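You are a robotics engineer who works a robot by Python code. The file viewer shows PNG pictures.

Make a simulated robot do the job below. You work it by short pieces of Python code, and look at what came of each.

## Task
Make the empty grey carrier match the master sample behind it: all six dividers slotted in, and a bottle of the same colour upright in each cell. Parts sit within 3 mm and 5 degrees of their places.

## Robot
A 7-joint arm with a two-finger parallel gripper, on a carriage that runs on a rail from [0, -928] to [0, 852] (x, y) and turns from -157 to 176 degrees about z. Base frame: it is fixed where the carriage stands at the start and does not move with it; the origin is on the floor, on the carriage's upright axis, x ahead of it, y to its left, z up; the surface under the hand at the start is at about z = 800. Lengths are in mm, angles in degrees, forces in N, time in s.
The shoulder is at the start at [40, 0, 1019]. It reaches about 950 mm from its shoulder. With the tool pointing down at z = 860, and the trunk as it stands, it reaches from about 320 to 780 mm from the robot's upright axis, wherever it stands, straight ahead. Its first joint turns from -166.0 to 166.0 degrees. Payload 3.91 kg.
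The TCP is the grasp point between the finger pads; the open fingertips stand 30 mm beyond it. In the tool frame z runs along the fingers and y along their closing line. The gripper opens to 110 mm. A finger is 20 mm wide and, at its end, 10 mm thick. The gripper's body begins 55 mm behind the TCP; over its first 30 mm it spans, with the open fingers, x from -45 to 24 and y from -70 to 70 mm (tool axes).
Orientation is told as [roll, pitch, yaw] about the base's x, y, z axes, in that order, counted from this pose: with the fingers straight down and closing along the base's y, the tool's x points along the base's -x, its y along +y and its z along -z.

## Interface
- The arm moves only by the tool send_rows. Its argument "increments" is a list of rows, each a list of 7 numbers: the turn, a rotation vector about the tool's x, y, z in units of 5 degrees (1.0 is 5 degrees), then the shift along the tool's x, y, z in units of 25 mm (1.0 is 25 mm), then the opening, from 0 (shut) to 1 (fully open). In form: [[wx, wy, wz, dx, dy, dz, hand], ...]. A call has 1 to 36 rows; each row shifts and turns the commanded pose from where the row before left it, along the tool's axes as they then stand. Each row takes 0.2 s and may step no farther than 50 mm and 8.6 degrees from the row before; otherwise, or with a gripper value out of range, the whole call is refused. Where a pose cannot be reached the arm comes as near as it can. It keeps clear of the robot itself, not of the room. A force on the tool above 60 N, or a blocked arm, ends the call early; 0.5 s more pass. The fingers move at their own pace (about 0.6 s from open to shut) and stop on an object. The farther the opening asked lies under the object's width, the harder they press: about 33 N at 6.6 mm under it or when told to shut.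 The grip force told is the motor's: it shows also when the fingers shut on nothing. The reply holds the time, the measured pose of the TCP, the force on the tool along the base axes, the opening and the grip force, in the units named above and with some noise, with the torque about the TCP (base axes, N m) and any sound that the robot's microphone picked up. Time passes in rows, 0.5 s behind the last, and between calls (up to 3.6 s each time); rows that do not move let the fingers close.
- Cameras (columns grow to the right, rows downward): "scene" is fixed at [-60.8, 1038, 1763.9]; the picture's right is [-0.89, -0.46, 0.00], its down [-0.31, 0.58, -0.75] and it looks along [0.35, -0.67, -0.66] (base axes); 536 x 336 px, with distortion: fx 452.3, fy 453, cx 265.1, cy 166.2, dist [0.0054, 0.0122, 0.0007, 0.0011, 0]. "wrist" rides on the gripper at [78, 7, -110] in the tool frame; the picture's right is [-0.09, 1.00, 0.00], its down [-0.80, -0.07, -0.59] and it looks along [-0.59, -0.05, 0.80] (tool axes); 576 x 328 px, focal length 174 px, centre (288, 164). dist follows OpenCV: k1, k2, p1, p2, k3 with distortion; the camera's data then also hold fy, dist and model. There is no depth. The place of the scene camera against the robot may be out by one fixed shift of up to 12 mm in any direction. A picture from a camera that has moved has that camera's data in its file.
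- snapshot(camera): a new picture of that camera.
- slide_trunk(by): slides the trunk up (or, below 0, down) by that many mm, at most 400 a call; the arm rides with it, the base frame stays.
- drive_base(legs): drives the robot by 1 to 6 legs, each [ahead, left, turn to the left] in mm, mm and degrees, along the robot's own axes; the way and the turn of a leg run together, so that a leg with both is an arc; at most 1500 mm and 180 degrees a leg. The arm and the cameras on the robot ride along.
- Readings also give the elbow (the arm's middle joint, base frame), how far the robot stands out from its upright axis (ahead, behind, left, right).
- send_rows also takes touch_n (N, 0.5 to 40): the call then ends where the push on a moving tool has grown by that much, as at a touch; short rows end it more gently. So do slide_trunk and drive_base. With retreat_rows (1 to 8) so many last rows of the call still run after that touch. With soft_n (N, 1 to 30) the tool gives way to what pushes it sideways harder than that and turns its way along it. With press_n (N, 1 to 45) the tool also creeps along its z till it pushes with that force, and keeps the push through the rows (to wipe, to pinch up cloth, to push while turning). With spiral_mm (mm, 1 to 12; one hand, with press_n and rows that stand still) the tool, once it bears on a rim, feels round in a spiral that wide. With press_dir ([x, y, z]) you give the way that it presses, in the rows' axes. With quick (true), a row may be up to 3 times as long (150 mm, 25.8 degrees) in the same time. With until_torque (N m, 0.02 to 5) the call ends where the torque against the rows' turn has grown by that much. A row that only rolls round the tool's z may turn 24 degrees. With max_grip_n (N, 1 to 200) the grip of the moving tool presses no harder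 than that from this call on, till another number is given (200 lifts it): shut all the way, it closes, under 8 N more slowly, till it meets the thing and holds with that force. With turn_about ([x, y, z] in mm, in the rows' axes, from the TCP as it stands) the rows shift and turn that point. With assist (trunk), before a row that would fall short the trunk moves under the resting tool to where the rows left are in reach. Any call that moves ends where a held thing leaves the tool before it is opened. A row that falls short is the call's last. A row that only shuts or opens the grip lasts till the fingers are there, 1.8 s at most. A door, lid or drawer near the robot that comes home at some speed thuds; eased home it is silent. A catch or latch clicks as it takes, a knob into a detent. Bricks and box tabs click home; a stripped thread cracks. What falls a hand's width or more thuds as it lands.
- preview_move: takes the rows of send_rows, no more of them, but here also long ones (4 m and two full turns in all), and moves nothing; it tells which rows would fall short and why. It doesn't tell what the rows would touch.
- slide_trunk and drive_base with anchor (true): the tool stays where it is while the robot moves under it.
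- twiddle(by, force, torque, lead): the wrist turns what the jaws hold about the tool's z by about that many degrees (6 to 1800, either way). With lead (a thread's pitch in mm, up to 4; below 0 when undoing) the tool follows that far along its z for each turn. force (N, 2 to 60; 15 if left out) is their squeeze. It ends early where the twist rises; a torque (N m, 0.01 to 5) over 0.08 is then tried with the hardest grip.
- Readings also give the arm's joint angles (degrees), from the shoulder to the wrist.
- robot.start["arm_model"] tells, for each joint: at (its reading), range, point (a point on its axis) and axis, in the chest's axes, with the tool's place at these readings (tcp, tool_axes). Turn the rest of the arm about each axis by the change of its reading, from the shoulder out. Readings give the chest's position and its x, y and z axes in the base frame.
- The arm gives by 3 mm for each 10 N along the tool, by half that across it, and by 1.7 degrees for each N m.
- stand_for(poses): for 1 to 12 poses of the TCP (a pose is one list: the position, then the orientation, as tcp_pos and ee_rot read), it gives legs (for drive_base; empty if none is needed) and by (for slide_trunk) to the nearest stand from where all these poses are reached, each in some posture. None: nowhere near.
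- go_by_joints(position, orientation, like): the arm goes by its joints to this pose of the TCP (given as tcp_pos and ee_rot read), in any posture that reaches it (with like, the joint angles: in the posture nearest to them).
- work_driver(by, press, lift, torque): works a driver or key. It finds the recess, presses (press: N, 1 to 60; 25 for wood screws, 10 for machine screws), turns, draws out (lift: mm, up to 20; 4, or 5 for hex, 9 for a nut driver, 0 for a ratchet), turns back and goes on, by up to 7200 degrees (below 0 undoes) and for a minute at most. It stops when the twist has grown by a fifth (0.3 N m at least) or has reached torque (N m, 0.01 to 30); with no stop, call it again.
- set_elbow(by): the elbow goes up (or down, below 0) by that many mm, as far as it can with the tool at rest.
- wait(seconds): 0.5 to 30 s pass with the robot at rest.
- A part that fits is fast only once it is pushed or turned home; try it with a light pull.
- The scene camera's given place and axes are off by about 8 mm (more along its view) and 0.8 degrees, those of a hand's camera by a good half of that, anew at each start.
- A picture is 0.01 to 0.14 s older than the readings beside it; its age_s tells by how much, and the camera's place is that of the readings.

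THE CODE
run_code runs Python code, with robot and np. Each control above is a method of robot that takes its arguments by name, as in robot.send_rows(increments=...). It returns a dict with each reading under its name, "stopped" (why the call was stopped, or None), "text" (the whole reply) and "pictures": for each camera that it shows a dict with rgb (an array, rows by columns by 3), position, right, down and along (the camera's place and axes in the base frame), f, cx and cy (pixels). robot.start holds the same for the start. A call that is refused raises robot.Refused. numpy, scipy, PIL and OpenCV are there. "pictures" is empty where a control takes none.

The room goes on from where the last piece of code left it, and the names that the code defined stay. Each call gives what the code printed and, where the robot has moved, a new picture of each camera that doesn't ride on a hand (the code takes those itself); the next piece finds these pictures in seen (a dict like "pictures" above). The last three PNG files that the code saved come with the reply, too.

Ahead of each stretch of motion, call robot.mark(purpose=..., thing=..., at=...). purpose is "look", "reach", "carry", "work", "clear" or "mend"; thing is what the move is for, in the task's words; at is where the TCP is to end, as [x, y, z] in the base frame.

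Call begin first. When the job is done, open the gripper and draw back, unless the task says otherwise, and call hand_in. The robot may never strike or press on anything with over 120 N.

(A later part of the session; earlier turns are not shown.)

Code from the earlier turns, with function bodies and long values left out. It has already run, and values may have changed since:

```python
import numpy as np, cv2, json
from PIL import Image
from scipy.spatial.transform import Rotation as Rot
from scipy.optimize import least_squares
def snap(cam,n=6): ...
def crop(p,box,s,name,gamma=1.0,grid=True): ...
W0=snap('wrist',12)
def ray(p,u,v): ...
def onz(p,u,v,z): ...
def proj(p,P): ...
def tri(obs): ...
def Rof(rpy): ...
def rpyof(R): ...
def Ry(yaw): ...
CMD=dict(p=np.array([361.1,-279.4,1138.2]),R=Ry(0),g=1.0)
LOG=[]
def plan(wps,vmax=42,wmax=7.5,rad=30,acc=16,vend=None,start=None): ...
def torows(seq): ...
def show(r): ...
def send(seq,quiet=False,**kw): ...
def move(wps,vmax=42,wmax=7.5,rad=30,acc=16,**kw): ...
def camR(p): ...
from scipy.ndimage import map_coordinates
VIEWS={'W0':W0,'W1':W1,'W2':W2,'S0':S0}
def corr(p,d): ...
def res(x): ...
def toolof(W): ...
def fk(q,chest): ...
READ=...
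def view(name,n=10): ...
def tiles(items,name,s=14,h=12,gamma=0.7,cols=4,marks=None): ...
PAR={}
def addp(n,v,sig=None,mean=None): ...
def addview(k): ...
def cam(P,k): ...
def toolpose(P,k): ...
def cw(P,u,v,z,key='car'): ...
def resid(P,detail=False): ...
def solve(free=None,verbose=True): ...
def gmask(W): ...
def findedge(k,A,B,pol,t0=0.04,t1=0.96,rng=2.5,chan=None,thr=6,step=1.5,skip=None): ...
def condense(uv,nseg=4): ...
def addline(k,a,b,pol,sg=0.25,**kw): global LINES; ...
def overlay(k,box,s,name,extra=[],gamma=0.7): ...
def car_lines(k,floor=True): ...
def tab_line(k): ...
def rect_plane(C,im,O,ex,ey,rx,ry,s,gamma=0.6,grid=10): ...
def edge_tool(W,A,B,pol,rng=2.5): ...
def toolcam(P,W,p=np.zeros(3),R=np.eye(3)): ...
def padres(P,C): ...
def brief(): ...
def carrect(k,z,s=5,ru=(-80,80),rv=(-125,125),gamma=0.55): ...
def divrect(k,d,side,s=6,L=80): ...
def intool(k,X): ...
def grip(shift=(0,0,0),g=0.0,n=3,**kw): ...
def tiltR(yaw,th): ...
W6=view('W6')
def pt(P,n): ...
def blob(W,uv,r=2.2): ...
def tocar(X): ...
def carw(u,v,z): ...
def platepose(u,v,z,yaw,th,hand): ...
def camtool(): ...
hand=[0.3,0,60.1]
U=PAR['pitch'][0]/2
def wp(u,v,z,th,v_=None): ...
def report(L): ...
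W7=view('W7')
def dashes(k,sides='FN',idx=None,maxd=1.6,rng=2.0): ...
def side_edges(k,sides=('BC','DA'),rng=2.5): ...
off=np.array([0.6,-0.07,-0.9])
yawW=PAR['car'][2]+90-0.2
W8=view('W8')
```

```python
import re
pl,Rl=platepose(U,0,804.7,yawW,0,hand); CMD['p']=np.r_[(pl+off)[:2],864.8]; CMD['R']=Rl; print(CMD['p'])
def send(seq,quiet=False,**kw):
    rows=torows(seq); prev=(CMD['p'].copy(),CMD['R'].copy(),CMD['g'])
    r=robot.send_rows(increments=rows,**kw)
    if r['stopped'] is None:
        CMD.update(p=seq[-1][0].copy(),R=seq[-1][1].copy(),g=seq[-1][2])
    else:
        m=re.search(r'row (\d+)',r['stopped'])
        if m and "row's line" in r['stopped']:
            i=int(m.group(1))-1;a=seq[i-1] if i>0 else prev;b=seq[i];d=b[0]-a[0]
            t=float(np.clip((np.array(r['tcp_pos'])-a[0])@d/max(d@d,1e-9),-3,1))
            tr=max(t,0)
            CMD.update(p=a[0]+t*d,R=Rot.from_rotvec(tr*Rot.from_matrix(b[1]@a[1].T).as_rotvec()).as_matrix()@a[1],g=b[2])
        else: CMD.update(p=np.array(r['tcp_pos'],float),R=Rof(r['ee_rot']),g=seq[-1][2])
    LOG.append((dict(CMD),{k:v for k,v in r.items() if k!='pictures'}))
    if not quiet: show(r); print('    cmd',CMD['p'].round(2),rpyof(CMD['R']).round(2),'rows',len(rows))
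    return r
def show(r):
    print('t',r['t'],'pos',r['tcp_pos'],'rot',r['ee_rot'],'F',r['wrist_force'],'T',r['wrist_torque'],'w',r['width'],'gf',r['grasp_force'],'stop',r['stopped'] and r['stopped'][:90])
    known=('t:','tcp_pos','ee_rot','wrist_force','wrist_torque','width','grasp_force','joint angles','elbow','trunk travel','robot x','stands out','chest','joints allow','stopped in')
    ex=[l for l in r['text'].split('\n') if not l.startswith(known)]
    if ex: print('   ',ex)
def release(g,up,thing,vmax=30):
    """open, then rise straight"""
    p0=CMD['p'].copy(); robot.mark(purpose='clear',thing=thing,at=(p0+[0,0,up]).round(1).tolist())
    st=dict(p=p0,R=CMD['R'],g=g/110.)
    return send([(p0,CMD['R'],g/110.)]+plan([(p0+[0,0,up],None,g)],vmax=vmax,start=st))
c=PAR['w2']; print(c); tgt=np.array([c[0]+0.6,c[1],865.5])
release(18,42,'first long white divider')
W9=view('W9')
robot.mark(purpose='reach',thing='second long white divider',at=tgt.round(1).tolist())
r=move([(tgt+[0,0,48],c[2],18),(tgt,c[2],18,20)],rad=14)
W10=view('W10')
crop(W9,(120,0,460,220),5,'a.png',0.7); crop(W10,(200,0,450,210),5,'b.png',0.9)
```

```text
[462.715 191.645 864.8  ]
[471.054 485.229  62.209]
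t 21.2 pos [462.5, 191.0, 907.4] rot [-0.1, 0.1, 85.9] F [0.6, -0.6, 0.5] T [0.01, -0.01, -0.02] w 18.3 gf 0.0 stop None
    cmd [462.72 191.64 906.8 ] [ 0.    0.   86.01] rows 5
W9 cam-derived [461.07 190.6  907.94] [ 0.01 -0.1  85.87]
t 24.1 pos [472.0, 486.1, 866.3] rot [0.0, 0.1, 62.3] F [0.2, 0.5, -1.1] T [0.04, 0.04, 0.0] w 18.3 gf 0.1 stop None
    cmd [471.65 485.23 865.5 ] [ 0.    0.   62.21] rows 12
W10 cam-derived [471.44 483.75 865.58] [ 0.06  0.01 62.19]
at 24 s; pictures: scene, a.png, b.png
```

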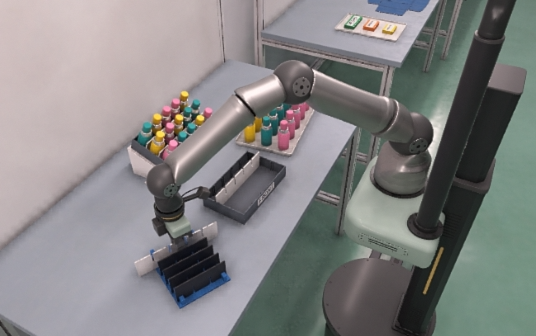

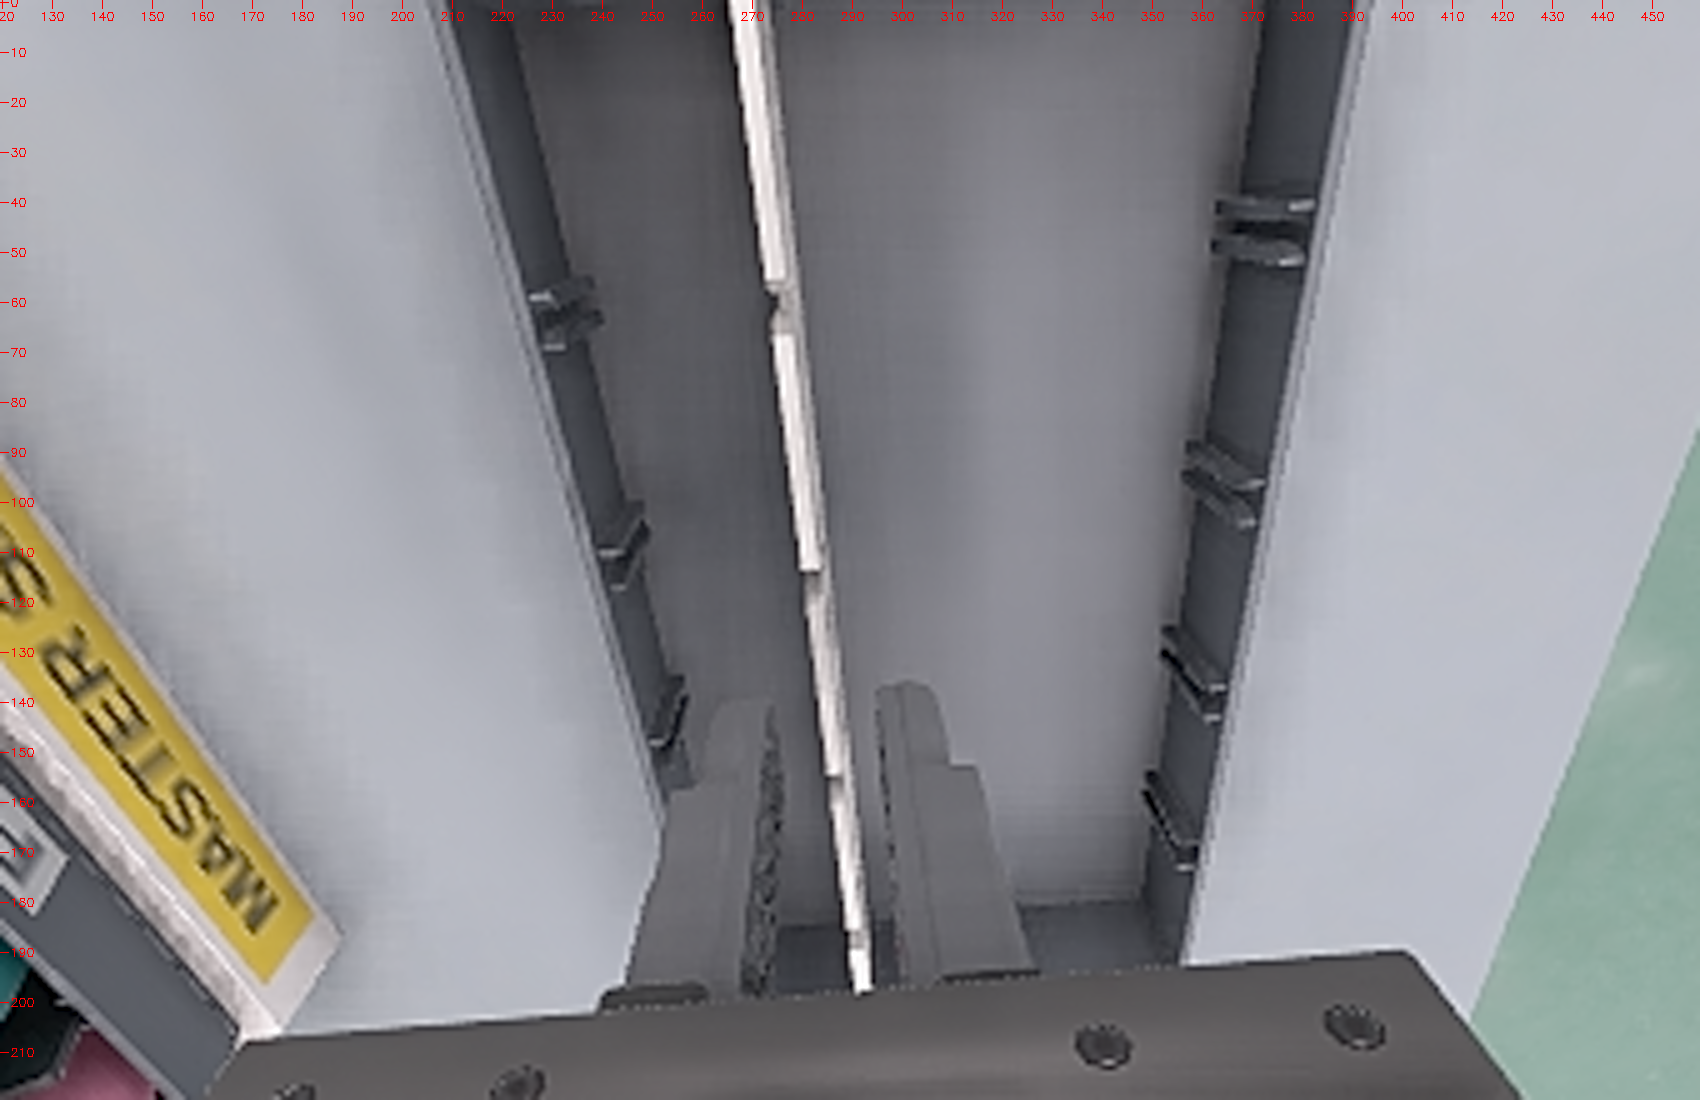

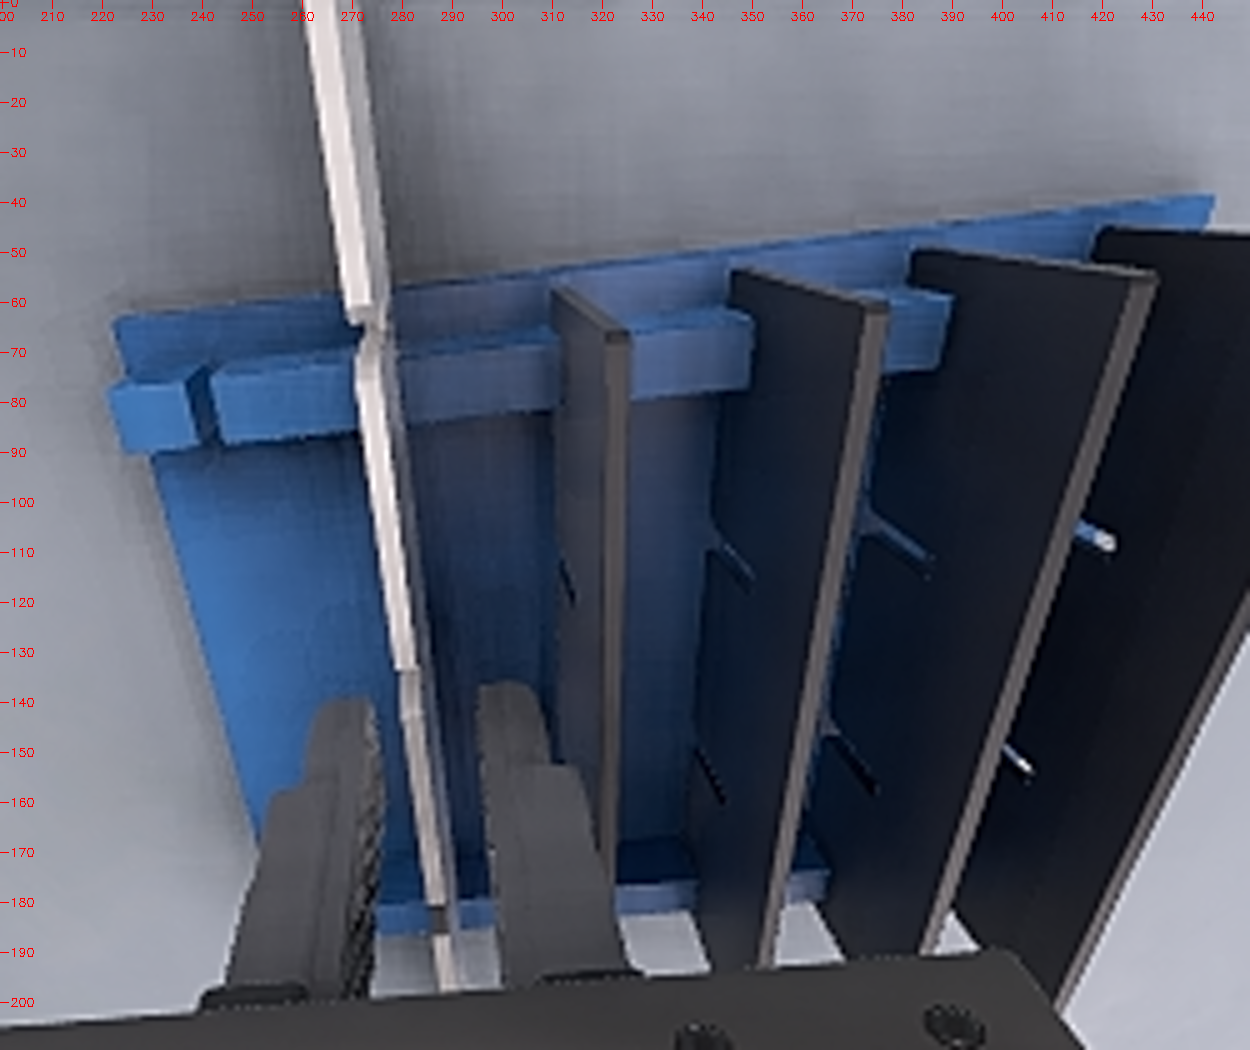

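```python
def meanpose(k):
    W=VIEWS[k];pc,Rc=toolof(W);rp,rr,cp,cR=READ[k]
    p=(pc+np.array(rp)+np.array(cp))/3
    R=Rot.from_matrix([Rc,Rof(rr),cR]).mean(weights=[1,1,0.5]).as_matrix(); return p,R
def locate(k,sides=('BC','DA','AB','CD'),dsides='FNLR',init=None,verbose=True,rngs=(3,2,1.3)):
    """tool pose relative to the modelled carrier, from rim edges and guide marks"""
    W=VIEWS[k];W['tp']=meanpose(k);key='v'+k;PAR[key]=np.zeros(6) if init is None else np.array(init,float)
    for rng in rngs:
        E=[]
        for a,b in sides:
            A,B=pt(PAR,'c'+a+'i'),pt(PAR,'c'+b+'i');o=(A+B)/2-cw(PAR,0,0,A[2]);o/=np.linalg.norm(o)
            uv=findedge(k,A,B,o,rng=rng*1.2,step=4,thr=10)
            if len(uv)>4: E.append((a+b,A,o,uv))
        D=dashes(k,dsides,rng=min(rng,2.8))
        a=np.radians(PAR['car'][2]);eu=np.array([np.cos(a),np.sin(a),0]);ev=np.array([-np.sin(a),np.cos(a),0])
        def back(C,uv,z):
            uv=np.atleast_2d(uv);d=np.outer((uv[:,0]-C['cx'])/C['f'],C['right'])+np.outer((uv[:,1]-C['cy'])/C['f'],C['down'])+C['along']
            return C['position']+d*((z-C['position'][2])/d[:,2])[:,None]
        def f(x,det=False):
            P=dict(PAR);P[key]=x;C=cam(P,k);r={}
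            for n,A,o,uv in E: r[n]=((back(C,uv,A[2])-A)@o)/0.6
            r['d']=np.array([((back(C,v[1],PAR['guide'][2])[0]-pt(PAR,n))@(ev if n[2] in 'FN' else eu))/0.35 for n,v in D.items()])
            r['p']=x/[0.1,0.1,1,4,4,0.7]
            return r if det else np.concatenate(list(r.values()))
        o=least_squares(f,PAR[key],loss='cauchy',f_scale=1.0);PAR[key]=o.x
    p,R=toolpose(PAR,k);r=f(o.x,True)
    if verbose: print(k,'corr',o.x.round(2),'off',(READ[k][2]-p).round(2),'dyaw',round(rpyof(READ[k][3])[2]-rpyof(R)[2],2),{n:(len(v),round(float(np.median(np.abs(v))),2)) for n,v in r.items() if n!='p' and len(v)})
    x=PAR.pop(key); W['loc']=(p,R); W['locx']=x
    return p,R
READ['W8']=(READ['W8'][0],READ['W8'][1],np.array([462.7,191.65,864.8]),Ry(86.0))
for k in ['W7','W8','W9']: locate(k,sides=('BC','DA'),dsides='FN')
r=grip((0,-0.8,0)); assert 0.5<r['width']<5
robot.mark(purpose='carry',thing='second long white divider',at=cw(PAR,-U,0,865).round(1).tolist())
p0=CMD['p'].copy(); off=np.array([0.6,0,-0.6]); yawW=PAR['car'][2]+90
p,R=platepose(-U,-2,872,yawW,2.5,hand)
r=move([(p0+[0,0,72],None,0,25),(p+off,R,0)],rad=30)
W11=view('W11'); locate('W11',sides=('BC','DA'),dsides='FN')
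crop(W11,(120,0,460,220),5,'a.png',0.7)
tiles([(W11,(272,60)),(W11,(281.6,133)),(W6,(272,60)),(W6,(281.6,133))],'b.png',gamma=1.3)
```

```text
W7 corr [ 0.   -0.02  0.16 -0.33  0.56  0.58] off [ 0.59 -0.16 -0.94] dyaw -0.34 {'BC': (45, 0.09), 'DA': (41, 0.1), 'd': (14, 0.42)}
W8 corr [ 0.02 -0.03  0.04 -0.48 -0.35  0.74] off [ 0.51 -0.2  -0.77] dyaw 0.02 {'BC': (45, 0.07), 'DA': (48, 0.07), 'd': (12, 0.32)}
W9 corr [ 0.03  0.03 -0.01 -0.17 -0.08  0.67] off [ 0.79  0.65 -1.25] dyaw 0.11 {'BC': (45, 0.11), 'DA': (36, 0.09), 'd': (13, 0.26)}
t 25.0 pos [472.5, 485.8, 864.7] rot [0.0, 0.1, 62.3] F [-0.9, 0.3, -0.6] T [-0.02, -0.01, 0.01] w 1.9 gf 33.2 stop None
    ['mean force: [-0.05, -0.17, 0.24]']
    cmd [472.36 484.86 865.5 ] [ 0.    0.   62.21] rows 3
t 28.1 pos [416.7, 194.9, 931.1] rot [0.1, 2.7, 86.4] F [0.4, -0.1, -0.8] T [0.03, -0.01, -0.02] w 1.9 gf 32.7 stop None
    cmd [416.84 195.37 931.43] [ 0.    2.5  86.21] rows 13
W11 cam-derived [414.69 193.78 931.25] [ 0.07  2.62 86.26]
W11 corr [ 0.04 -0.02  0.09 -0.75 -0.04  0.51] off [ 1.51  0.73 -0.34] dyaw -0.19 {'BC': (44, 0.25), 'DA': (44, 0.1), 'd': (15, 0.81)}
at 28 s; pictures: scene, a.png, b.png
```

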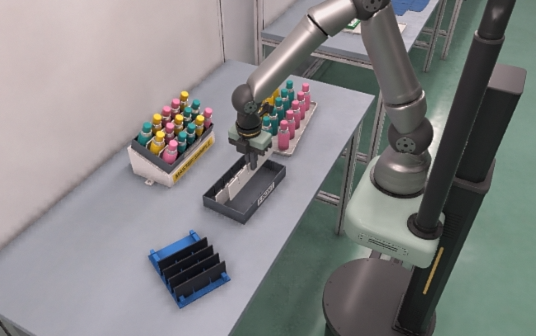

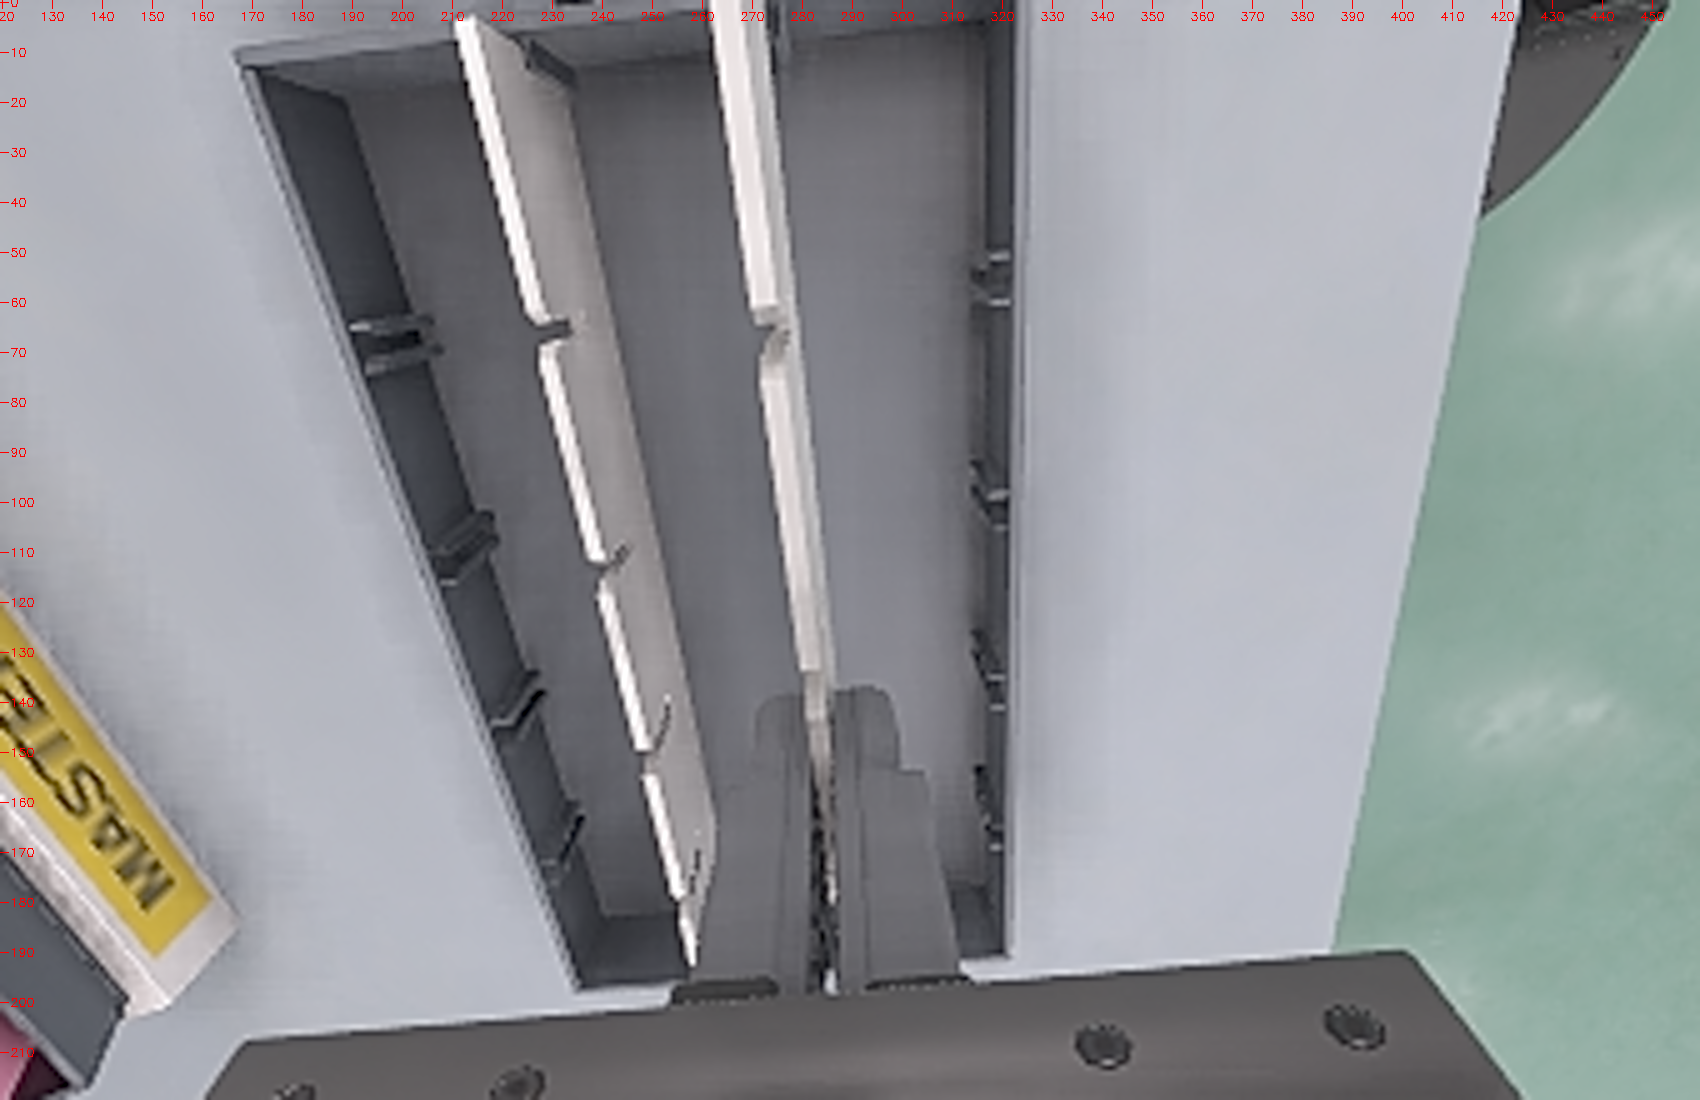

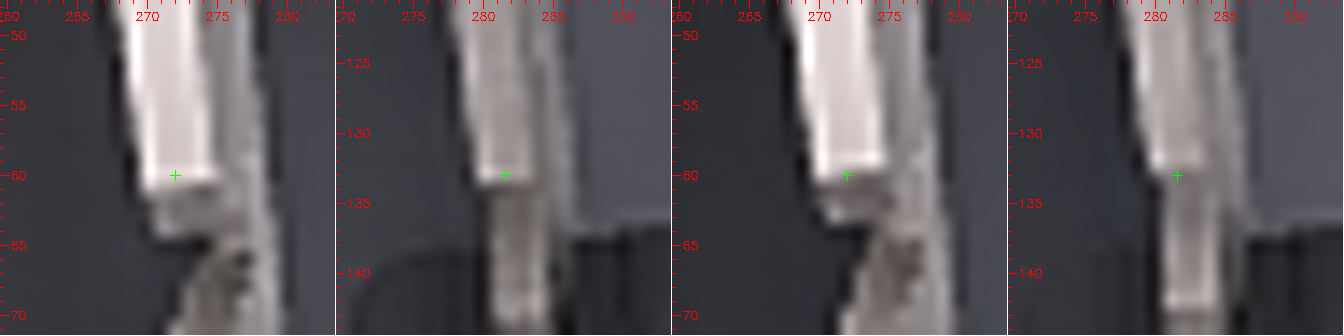

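```python
hand=[-0.2,0,60.1]; off=np.array([0.7,0.0,-0.8]); yawW=PAR['car'][2]+90-0.15
r=move([wp(-U,-2,850,2.5,12),wp(-U,-2,840.7,2.5,5),wp(-U,0.8,840.3,2.5,3),wp(-U,0.6,834.5,0,3),wp(-U,0.1,828,0,5),wp(-U,0,803.5,0,5)],rad=[4,0.5,0.5,0.5,0.5],touch_n=4)
W12=view('W12'); p,R=locate('W12',sides=('BC','DA'),dsides='FN')
print(tocar([p+R@(np.array(hand)+[x,0,0]) for x in(113.7,0,-113.7)]))
crop(W12,(120,0,460,220),5,'a.png',0.7)
```

```text
t 32.5 pos [417.2, 195.3, 863.2] rot [-0.1, 0.0, 86.1] F [-0.9, 0.0, -0.5] T [-0.05, -0.01, 0.02] w 1.9 gf 33.0 stop stopped in row 16: the force on the tool changed by as much as was asked; the commanded po
    cmd [416.87 194.26 863.2 ] [ 0.    0.   86.06] rows 16
W12 cam-derived [416.95 196.48 863.12] [ 0.06 -0.16 86.12]
W12 corr [ 0.03 -0.02  0.05 -0.96 -0.29  1.83] off [ 0.82 -0.79 -1.8 ] dyaw -0.09 {'BC': (45, 0.09), 'DA': (51, 0.08), 'd': (12, 0.49)}
[[ -23.267 -112.811  804.708]
 [ -23.146    0.889  804.902]
 [ -23.024  114.589  805.095]]
at 32 s; pictures: scene, a.png
```

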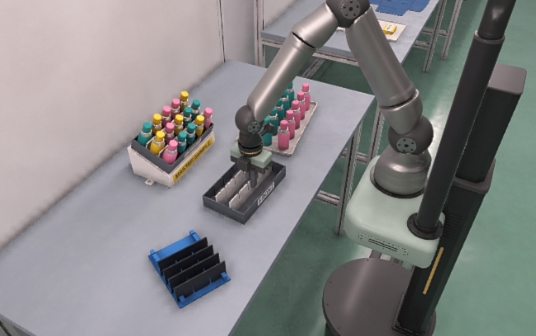

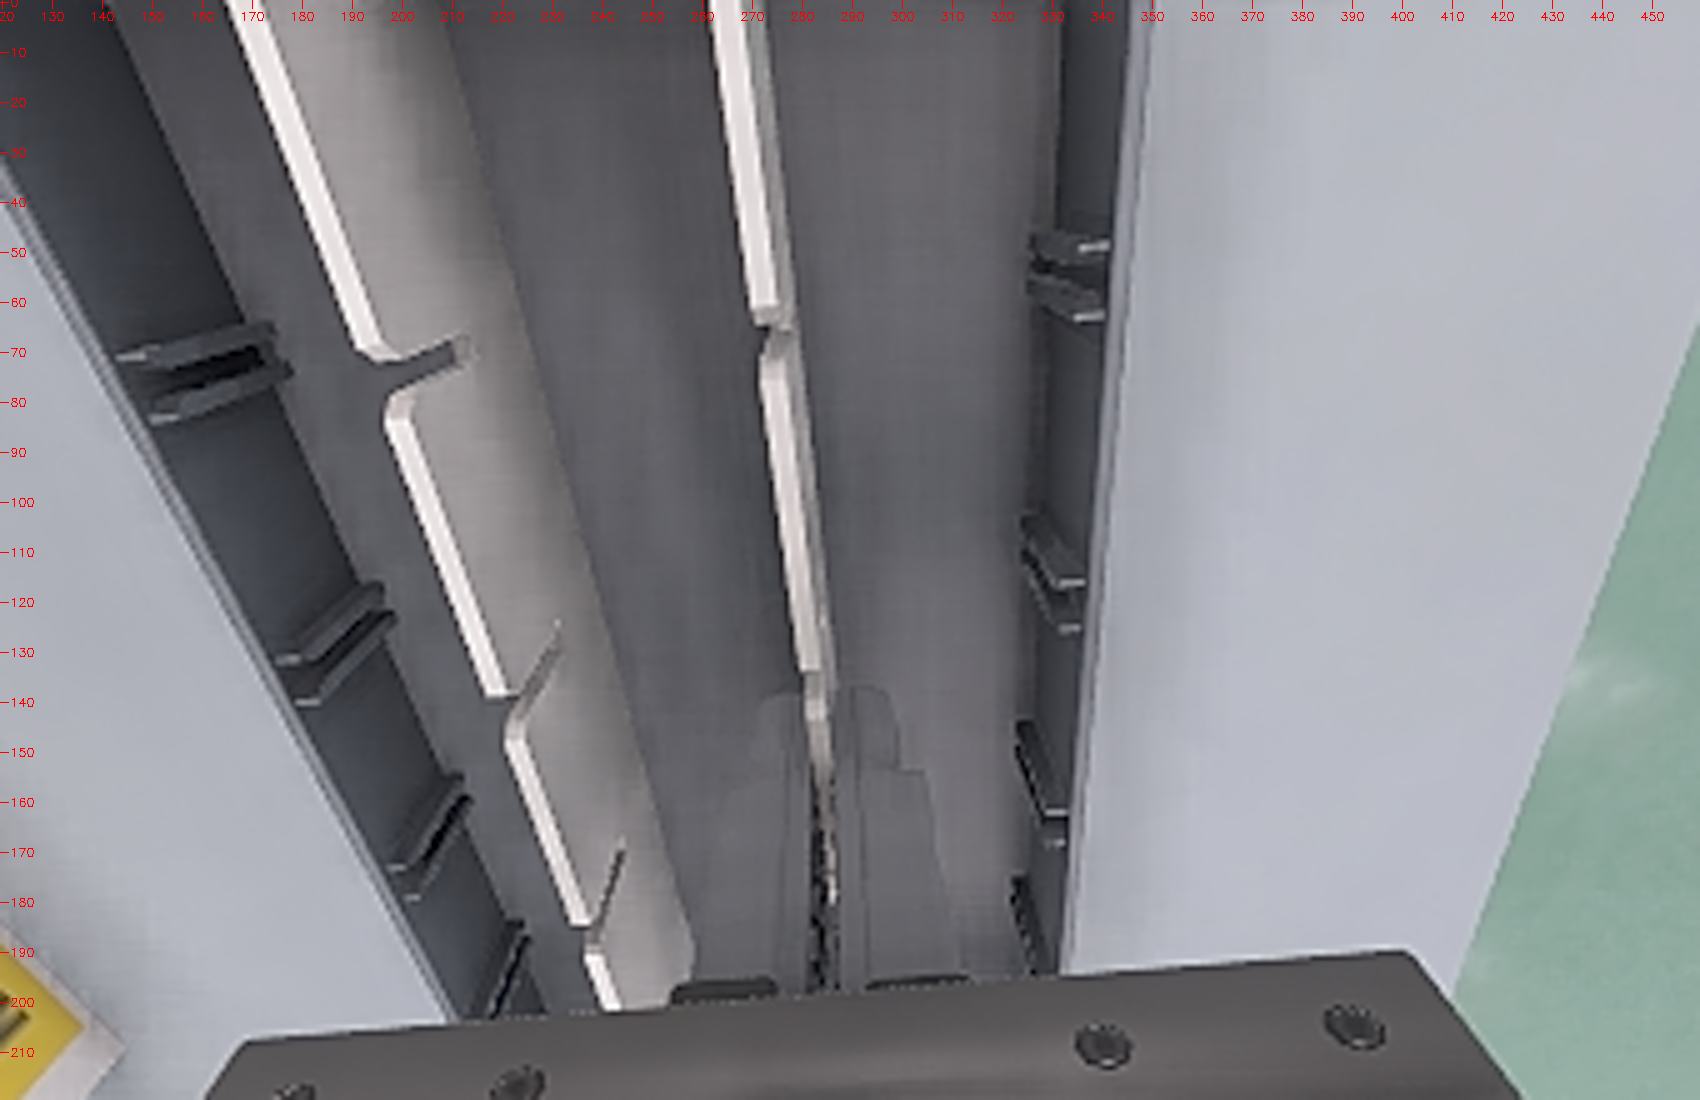

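```python
def divrect2(k,d,side,s,rx,rz,gamma=0.5):
    c=PAR[d];a=np.radians(c[2]);ex=np.array([np.cos(a),np.sin(a),0]);n=np.array([np.sin(a),-np.cos(a),0])
    return rect_plane(cam(PAR,k),VIEWS[k]['f32'],np.array([c[0],c[1],0])+n*1.5*side,ex,[0,0,-1],rx,rz,s,gamma)
Image.fromarray(np.hstack([divrect2('W4','k4',1,10,(-80,-10),(-870,-795)),divrect2('W4','k2',1,10,(-80,-10),(-870,-795))])).save('a.png')
crop(W10,(300,35,440,125),11,'b.png',0.5)
crop(W11,(195,0,290,40),14,'c.png',0.8)
print([ (d,PAR[d].round(2)) for d in ['k1','k2','k3','k4']],PAR['kl'])
```

```text
[('k1', array([444.69, 498.61,  62.13])), ('k2', array([418.06, 512.67,  62.11])), ('k3', array([391.37, 526.94,  62.27])), ('k4', array([364.71, 540.91,  62.41]))] [67.045]
at 32 s; pictures: a.png, b.png, c.png
```

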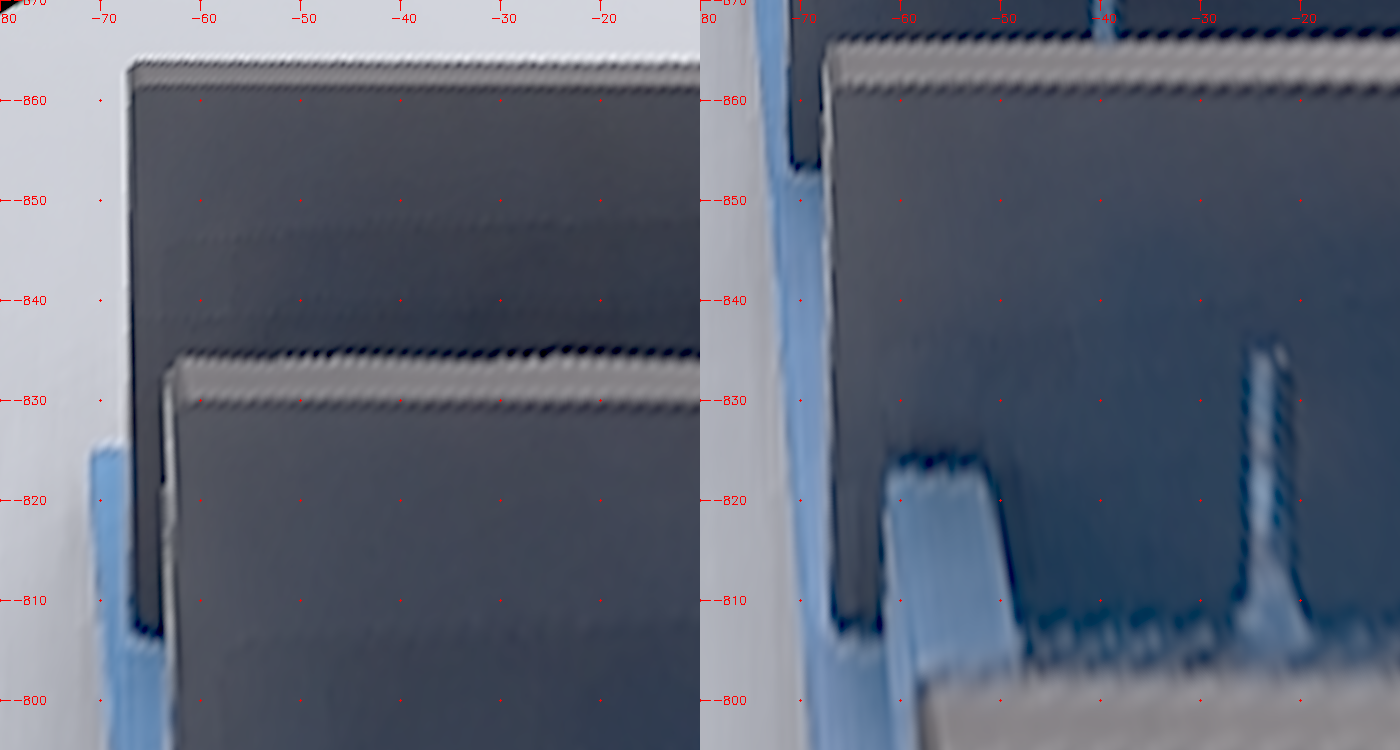

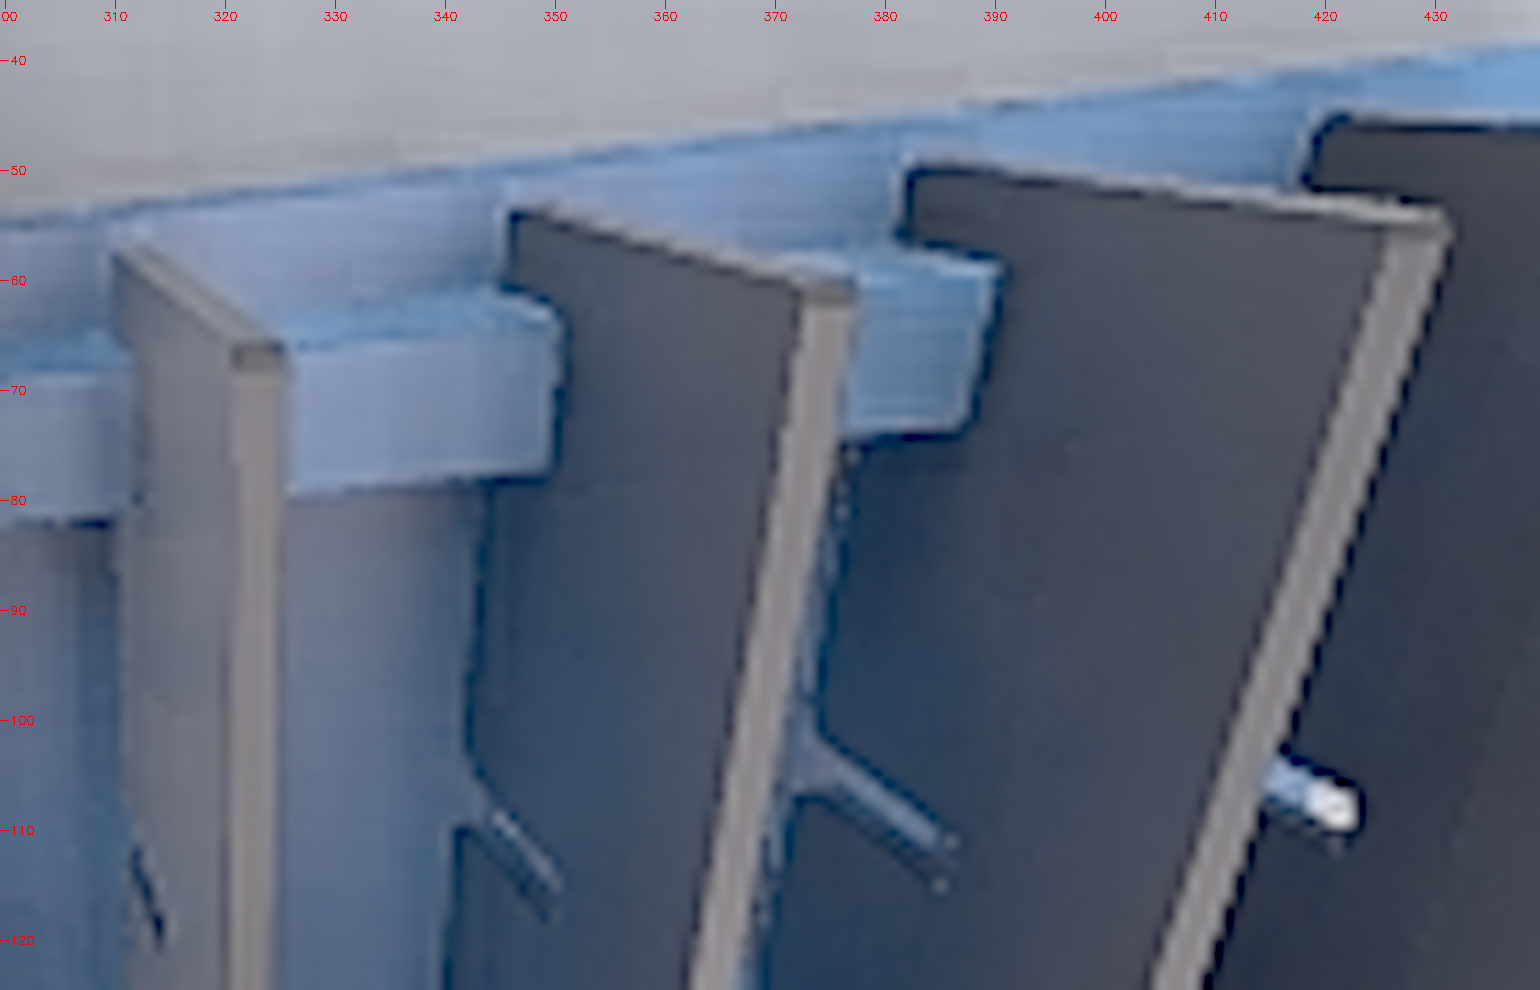

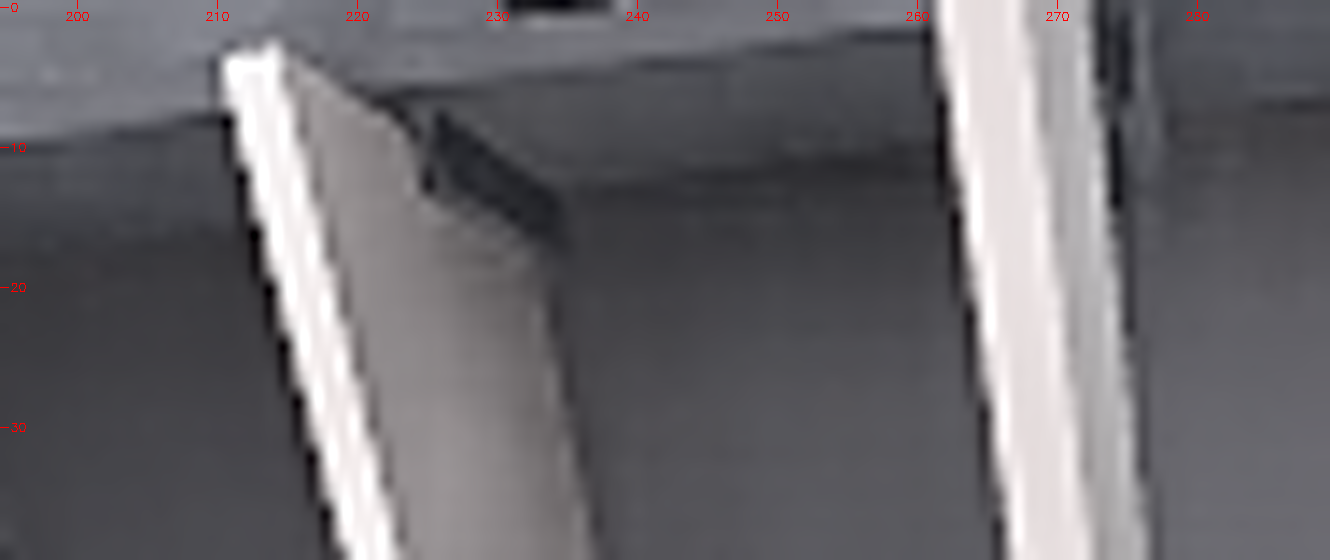

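```python
def goto_div(d,thing,dz=0):
    c=PAR[d]; tgt=np.array([c[0]+1.3,c[1]-0.4,865.5+dz])
    robot.mark(purpose='reach',thing=thing,at=tgt.round(1).tolist())
    return move([(tgt+[0,0,48],c[2],18),(tgt,c[2],18,20)],rad=14)
release(18,44,'second long white divider')
W13=view('W13'); locate('W13',sides=('BC','DA'),dsides='FN')
r=goto_div('k1','first short black divider')
W14=view('W14')
crop(W13,(120,0,460,220),5,'a.png',0.7); crop(W14,(200,0,450,210),5,'b.png',0.7)
crop(W14,(260,50,300,90),20,'c.png',0.6)
```

```text
t 33.9 pos [416.9, 195.1, 909.2] rot [-0.1, 0.0, 86.1] F [1.2, 0.6, 0.1] T [0.01, 0.02, 0.04] w 18.0 gf 0.1 stop None
    cmd [416.87 194.26 907.2 ] [ 0.    0.   86.06] rows 5
W13 cam-derived [416.12 194.18 908.49] [ 0.1  -0.   86.14]
W13 corr [ 0.05 -0.03  0.12 -0.37 -0.92  1.4 ] off [ 0.61  0.66 -2.5 ] dyaw -0.17 {'BC': (39, 0.21), 'DA': (47, 0.08), 'd': (13, 0.35)}
t 36.8 pos [445.6, 498.3, 867.3] rot [-0.1, -0.1, 62.2] F [-0.5, -0.7, -0.4] T [-0.01, 0.01, 0.03] w 18.0 gf 0.0 stop None
    cmd [445.99 498.21 865.5 ] [ 0.    0.   62.13] rows 12
W14 cam-derived [445.85 497.49 867.34] [-0.15 -0.17 62.36]
at 37 s; pictures: scene, a.png, b.png, c.png
```

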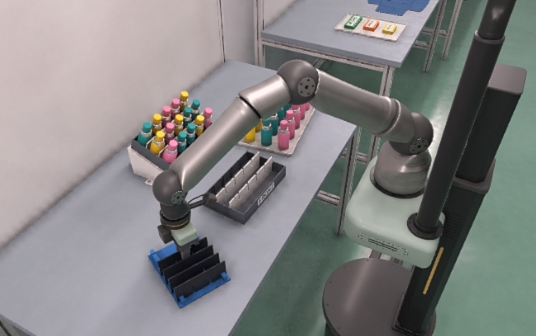

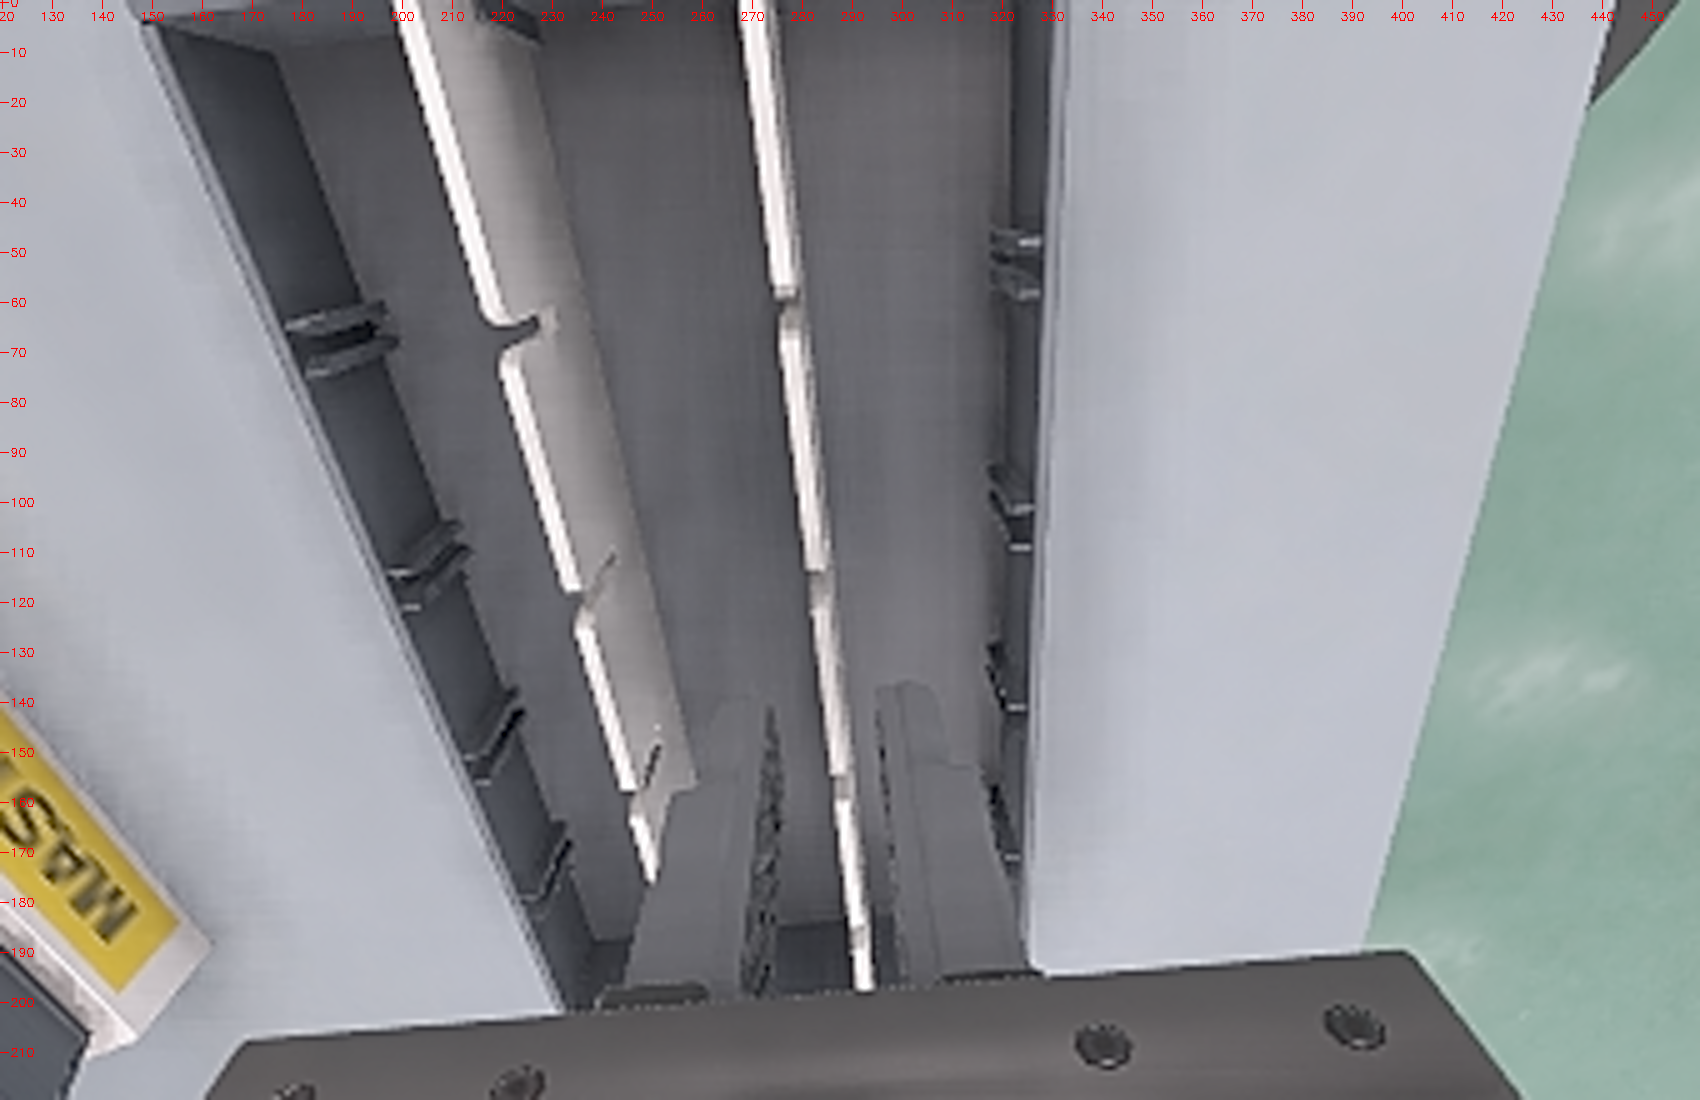

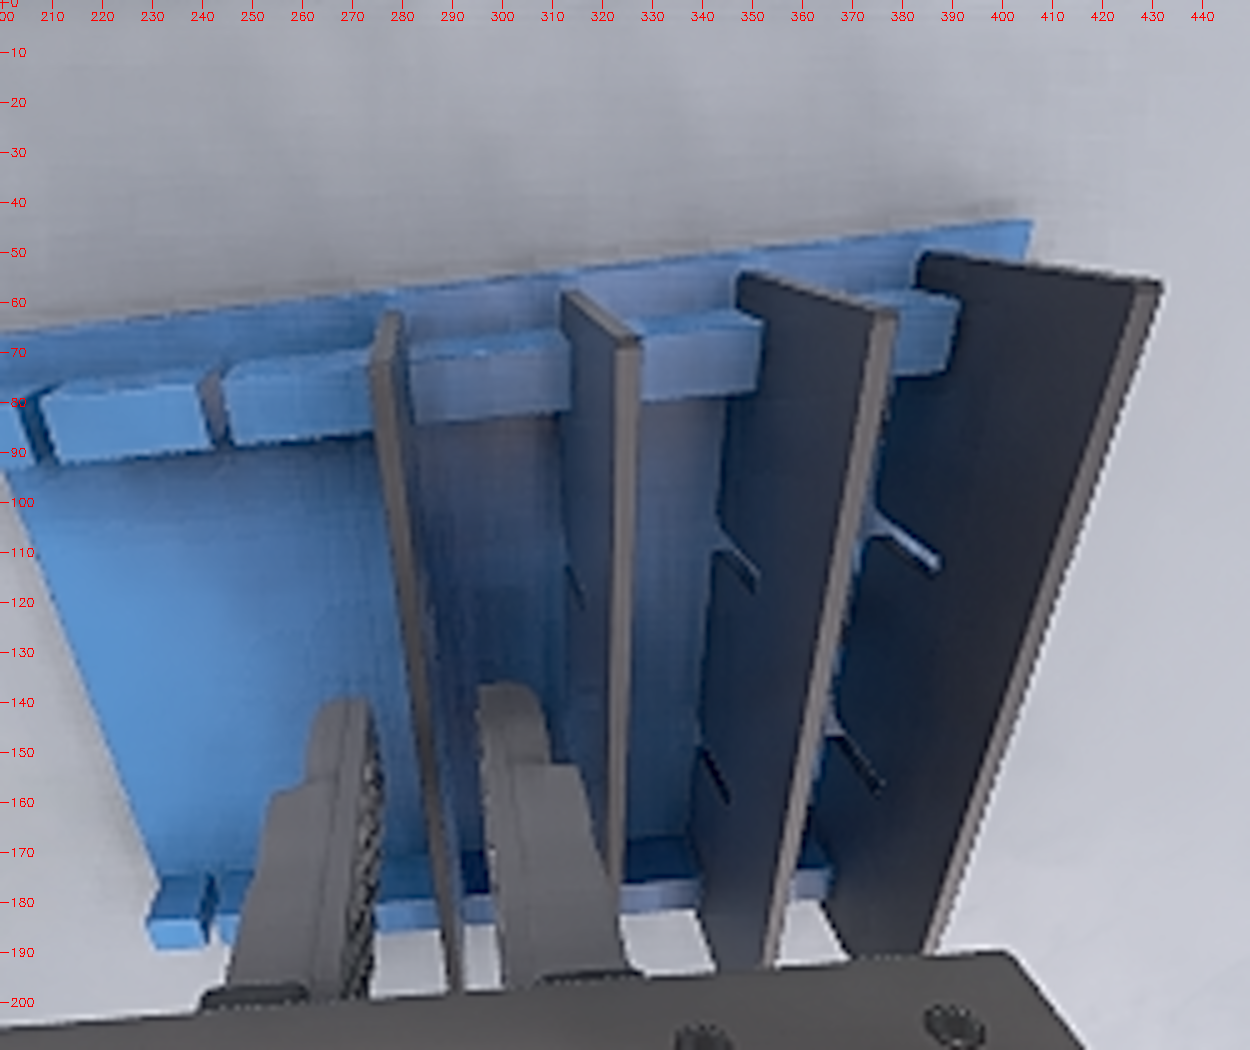

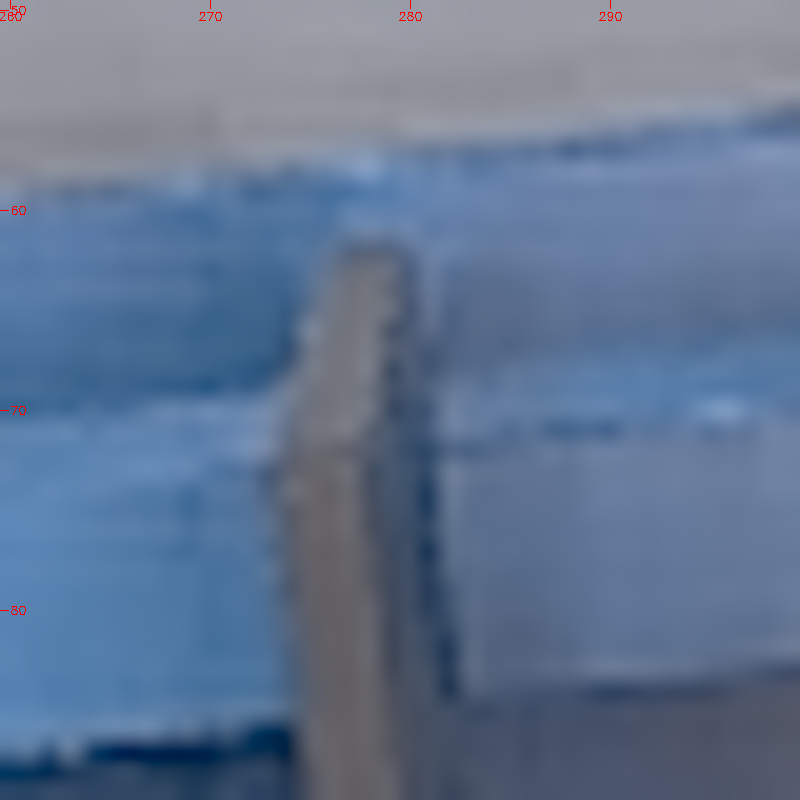

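```python
CMD['p']=CMD['p']+[0,0,1.5]
tc=toolcam(PAR,W0)
a=onz(tc,275.8,71.7,6.7); b=onz(tc,278,61.7,62.2); c_=onz(tc,289.8,190,6.7); print(a,b,c_)
dy=float(np.interp(0,[c_[0],a[0]],[c_[1],a[1]])); print(dy)
r=grip((0,dy,0)); assert 0.5<r['width']<5
hand=[b[0]-67.1,0,62.2]; yawK=PAR['car'][2]; PT=PAR['pitch'][0]
def carry_black(v,thing):
    robot.mark(purpose='carry',thing=thing,at=cw(PAR,0,v,867).round(1).tolist())
    p0=CMD['p'].copy(); p,R=platepose(0,v,870,yawK,0,hand)
    return move([(p0+[0,0,78],None,0,25),(p+[0.7,0,8]+np.array([0,25,0]),R,0),(p+[0.7,0,-0.6],R,0,15)],rad=[22,12])
r=carry_black(-1.5*PT,'first short black divider')
W15=view('W15'); locate('W15')
crop(W15,(150,0,576,220),4,'a.png',0.7); crop(W15,(258,50,298,90),20,'b.png',0.6)
```

```text
[66.807  1.086  6.7  ] [66.45   0.793 62.2  ] [-33.706   0.745   6.7  ]
0.8591454854923383
t 37.7 pos [445.4, 498.8, 866.3] rot [-0.1, -0.1, 62.2] F [1.3, -0.4, -0.4] T [0.01, -0.02, -0.01] w 2.1 gf 33.0 stop None
    ['mean force: [0.19, -0.64, 0.45]']
    cmd [445.23 498.61 867.  ] [ 0.    0.   62.13] rows 3
t 41.3 pos [434.8, 125.0, 930.9] rot [-0.1, -0.2, -3.5] F [0.2, 0.8, 1.0] T [0.0, 0.0, -0.01] w 2.1 gf 33.2 stop None
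    cmd [434.63 124.11 931.6 ] [ 0.    0.   -3.79] rows 16
W15 cam-derived [435.24 124.37 930.87] [-0.03 -0.27 -3.51]
W15 corr [ 0.28  0.43  0.24  0.5  -0.81 -0.65] off [-0.76  0.43  1.13] dyaw -0.47 {'BC': (54, 0.19), 'DA': (24, 1.57), 'AB': (19, 0.29), 'CD': (15, 0.21), 'd': (14, 0.43)}
at 41 s; pictures: scene, a.png, b.png
```

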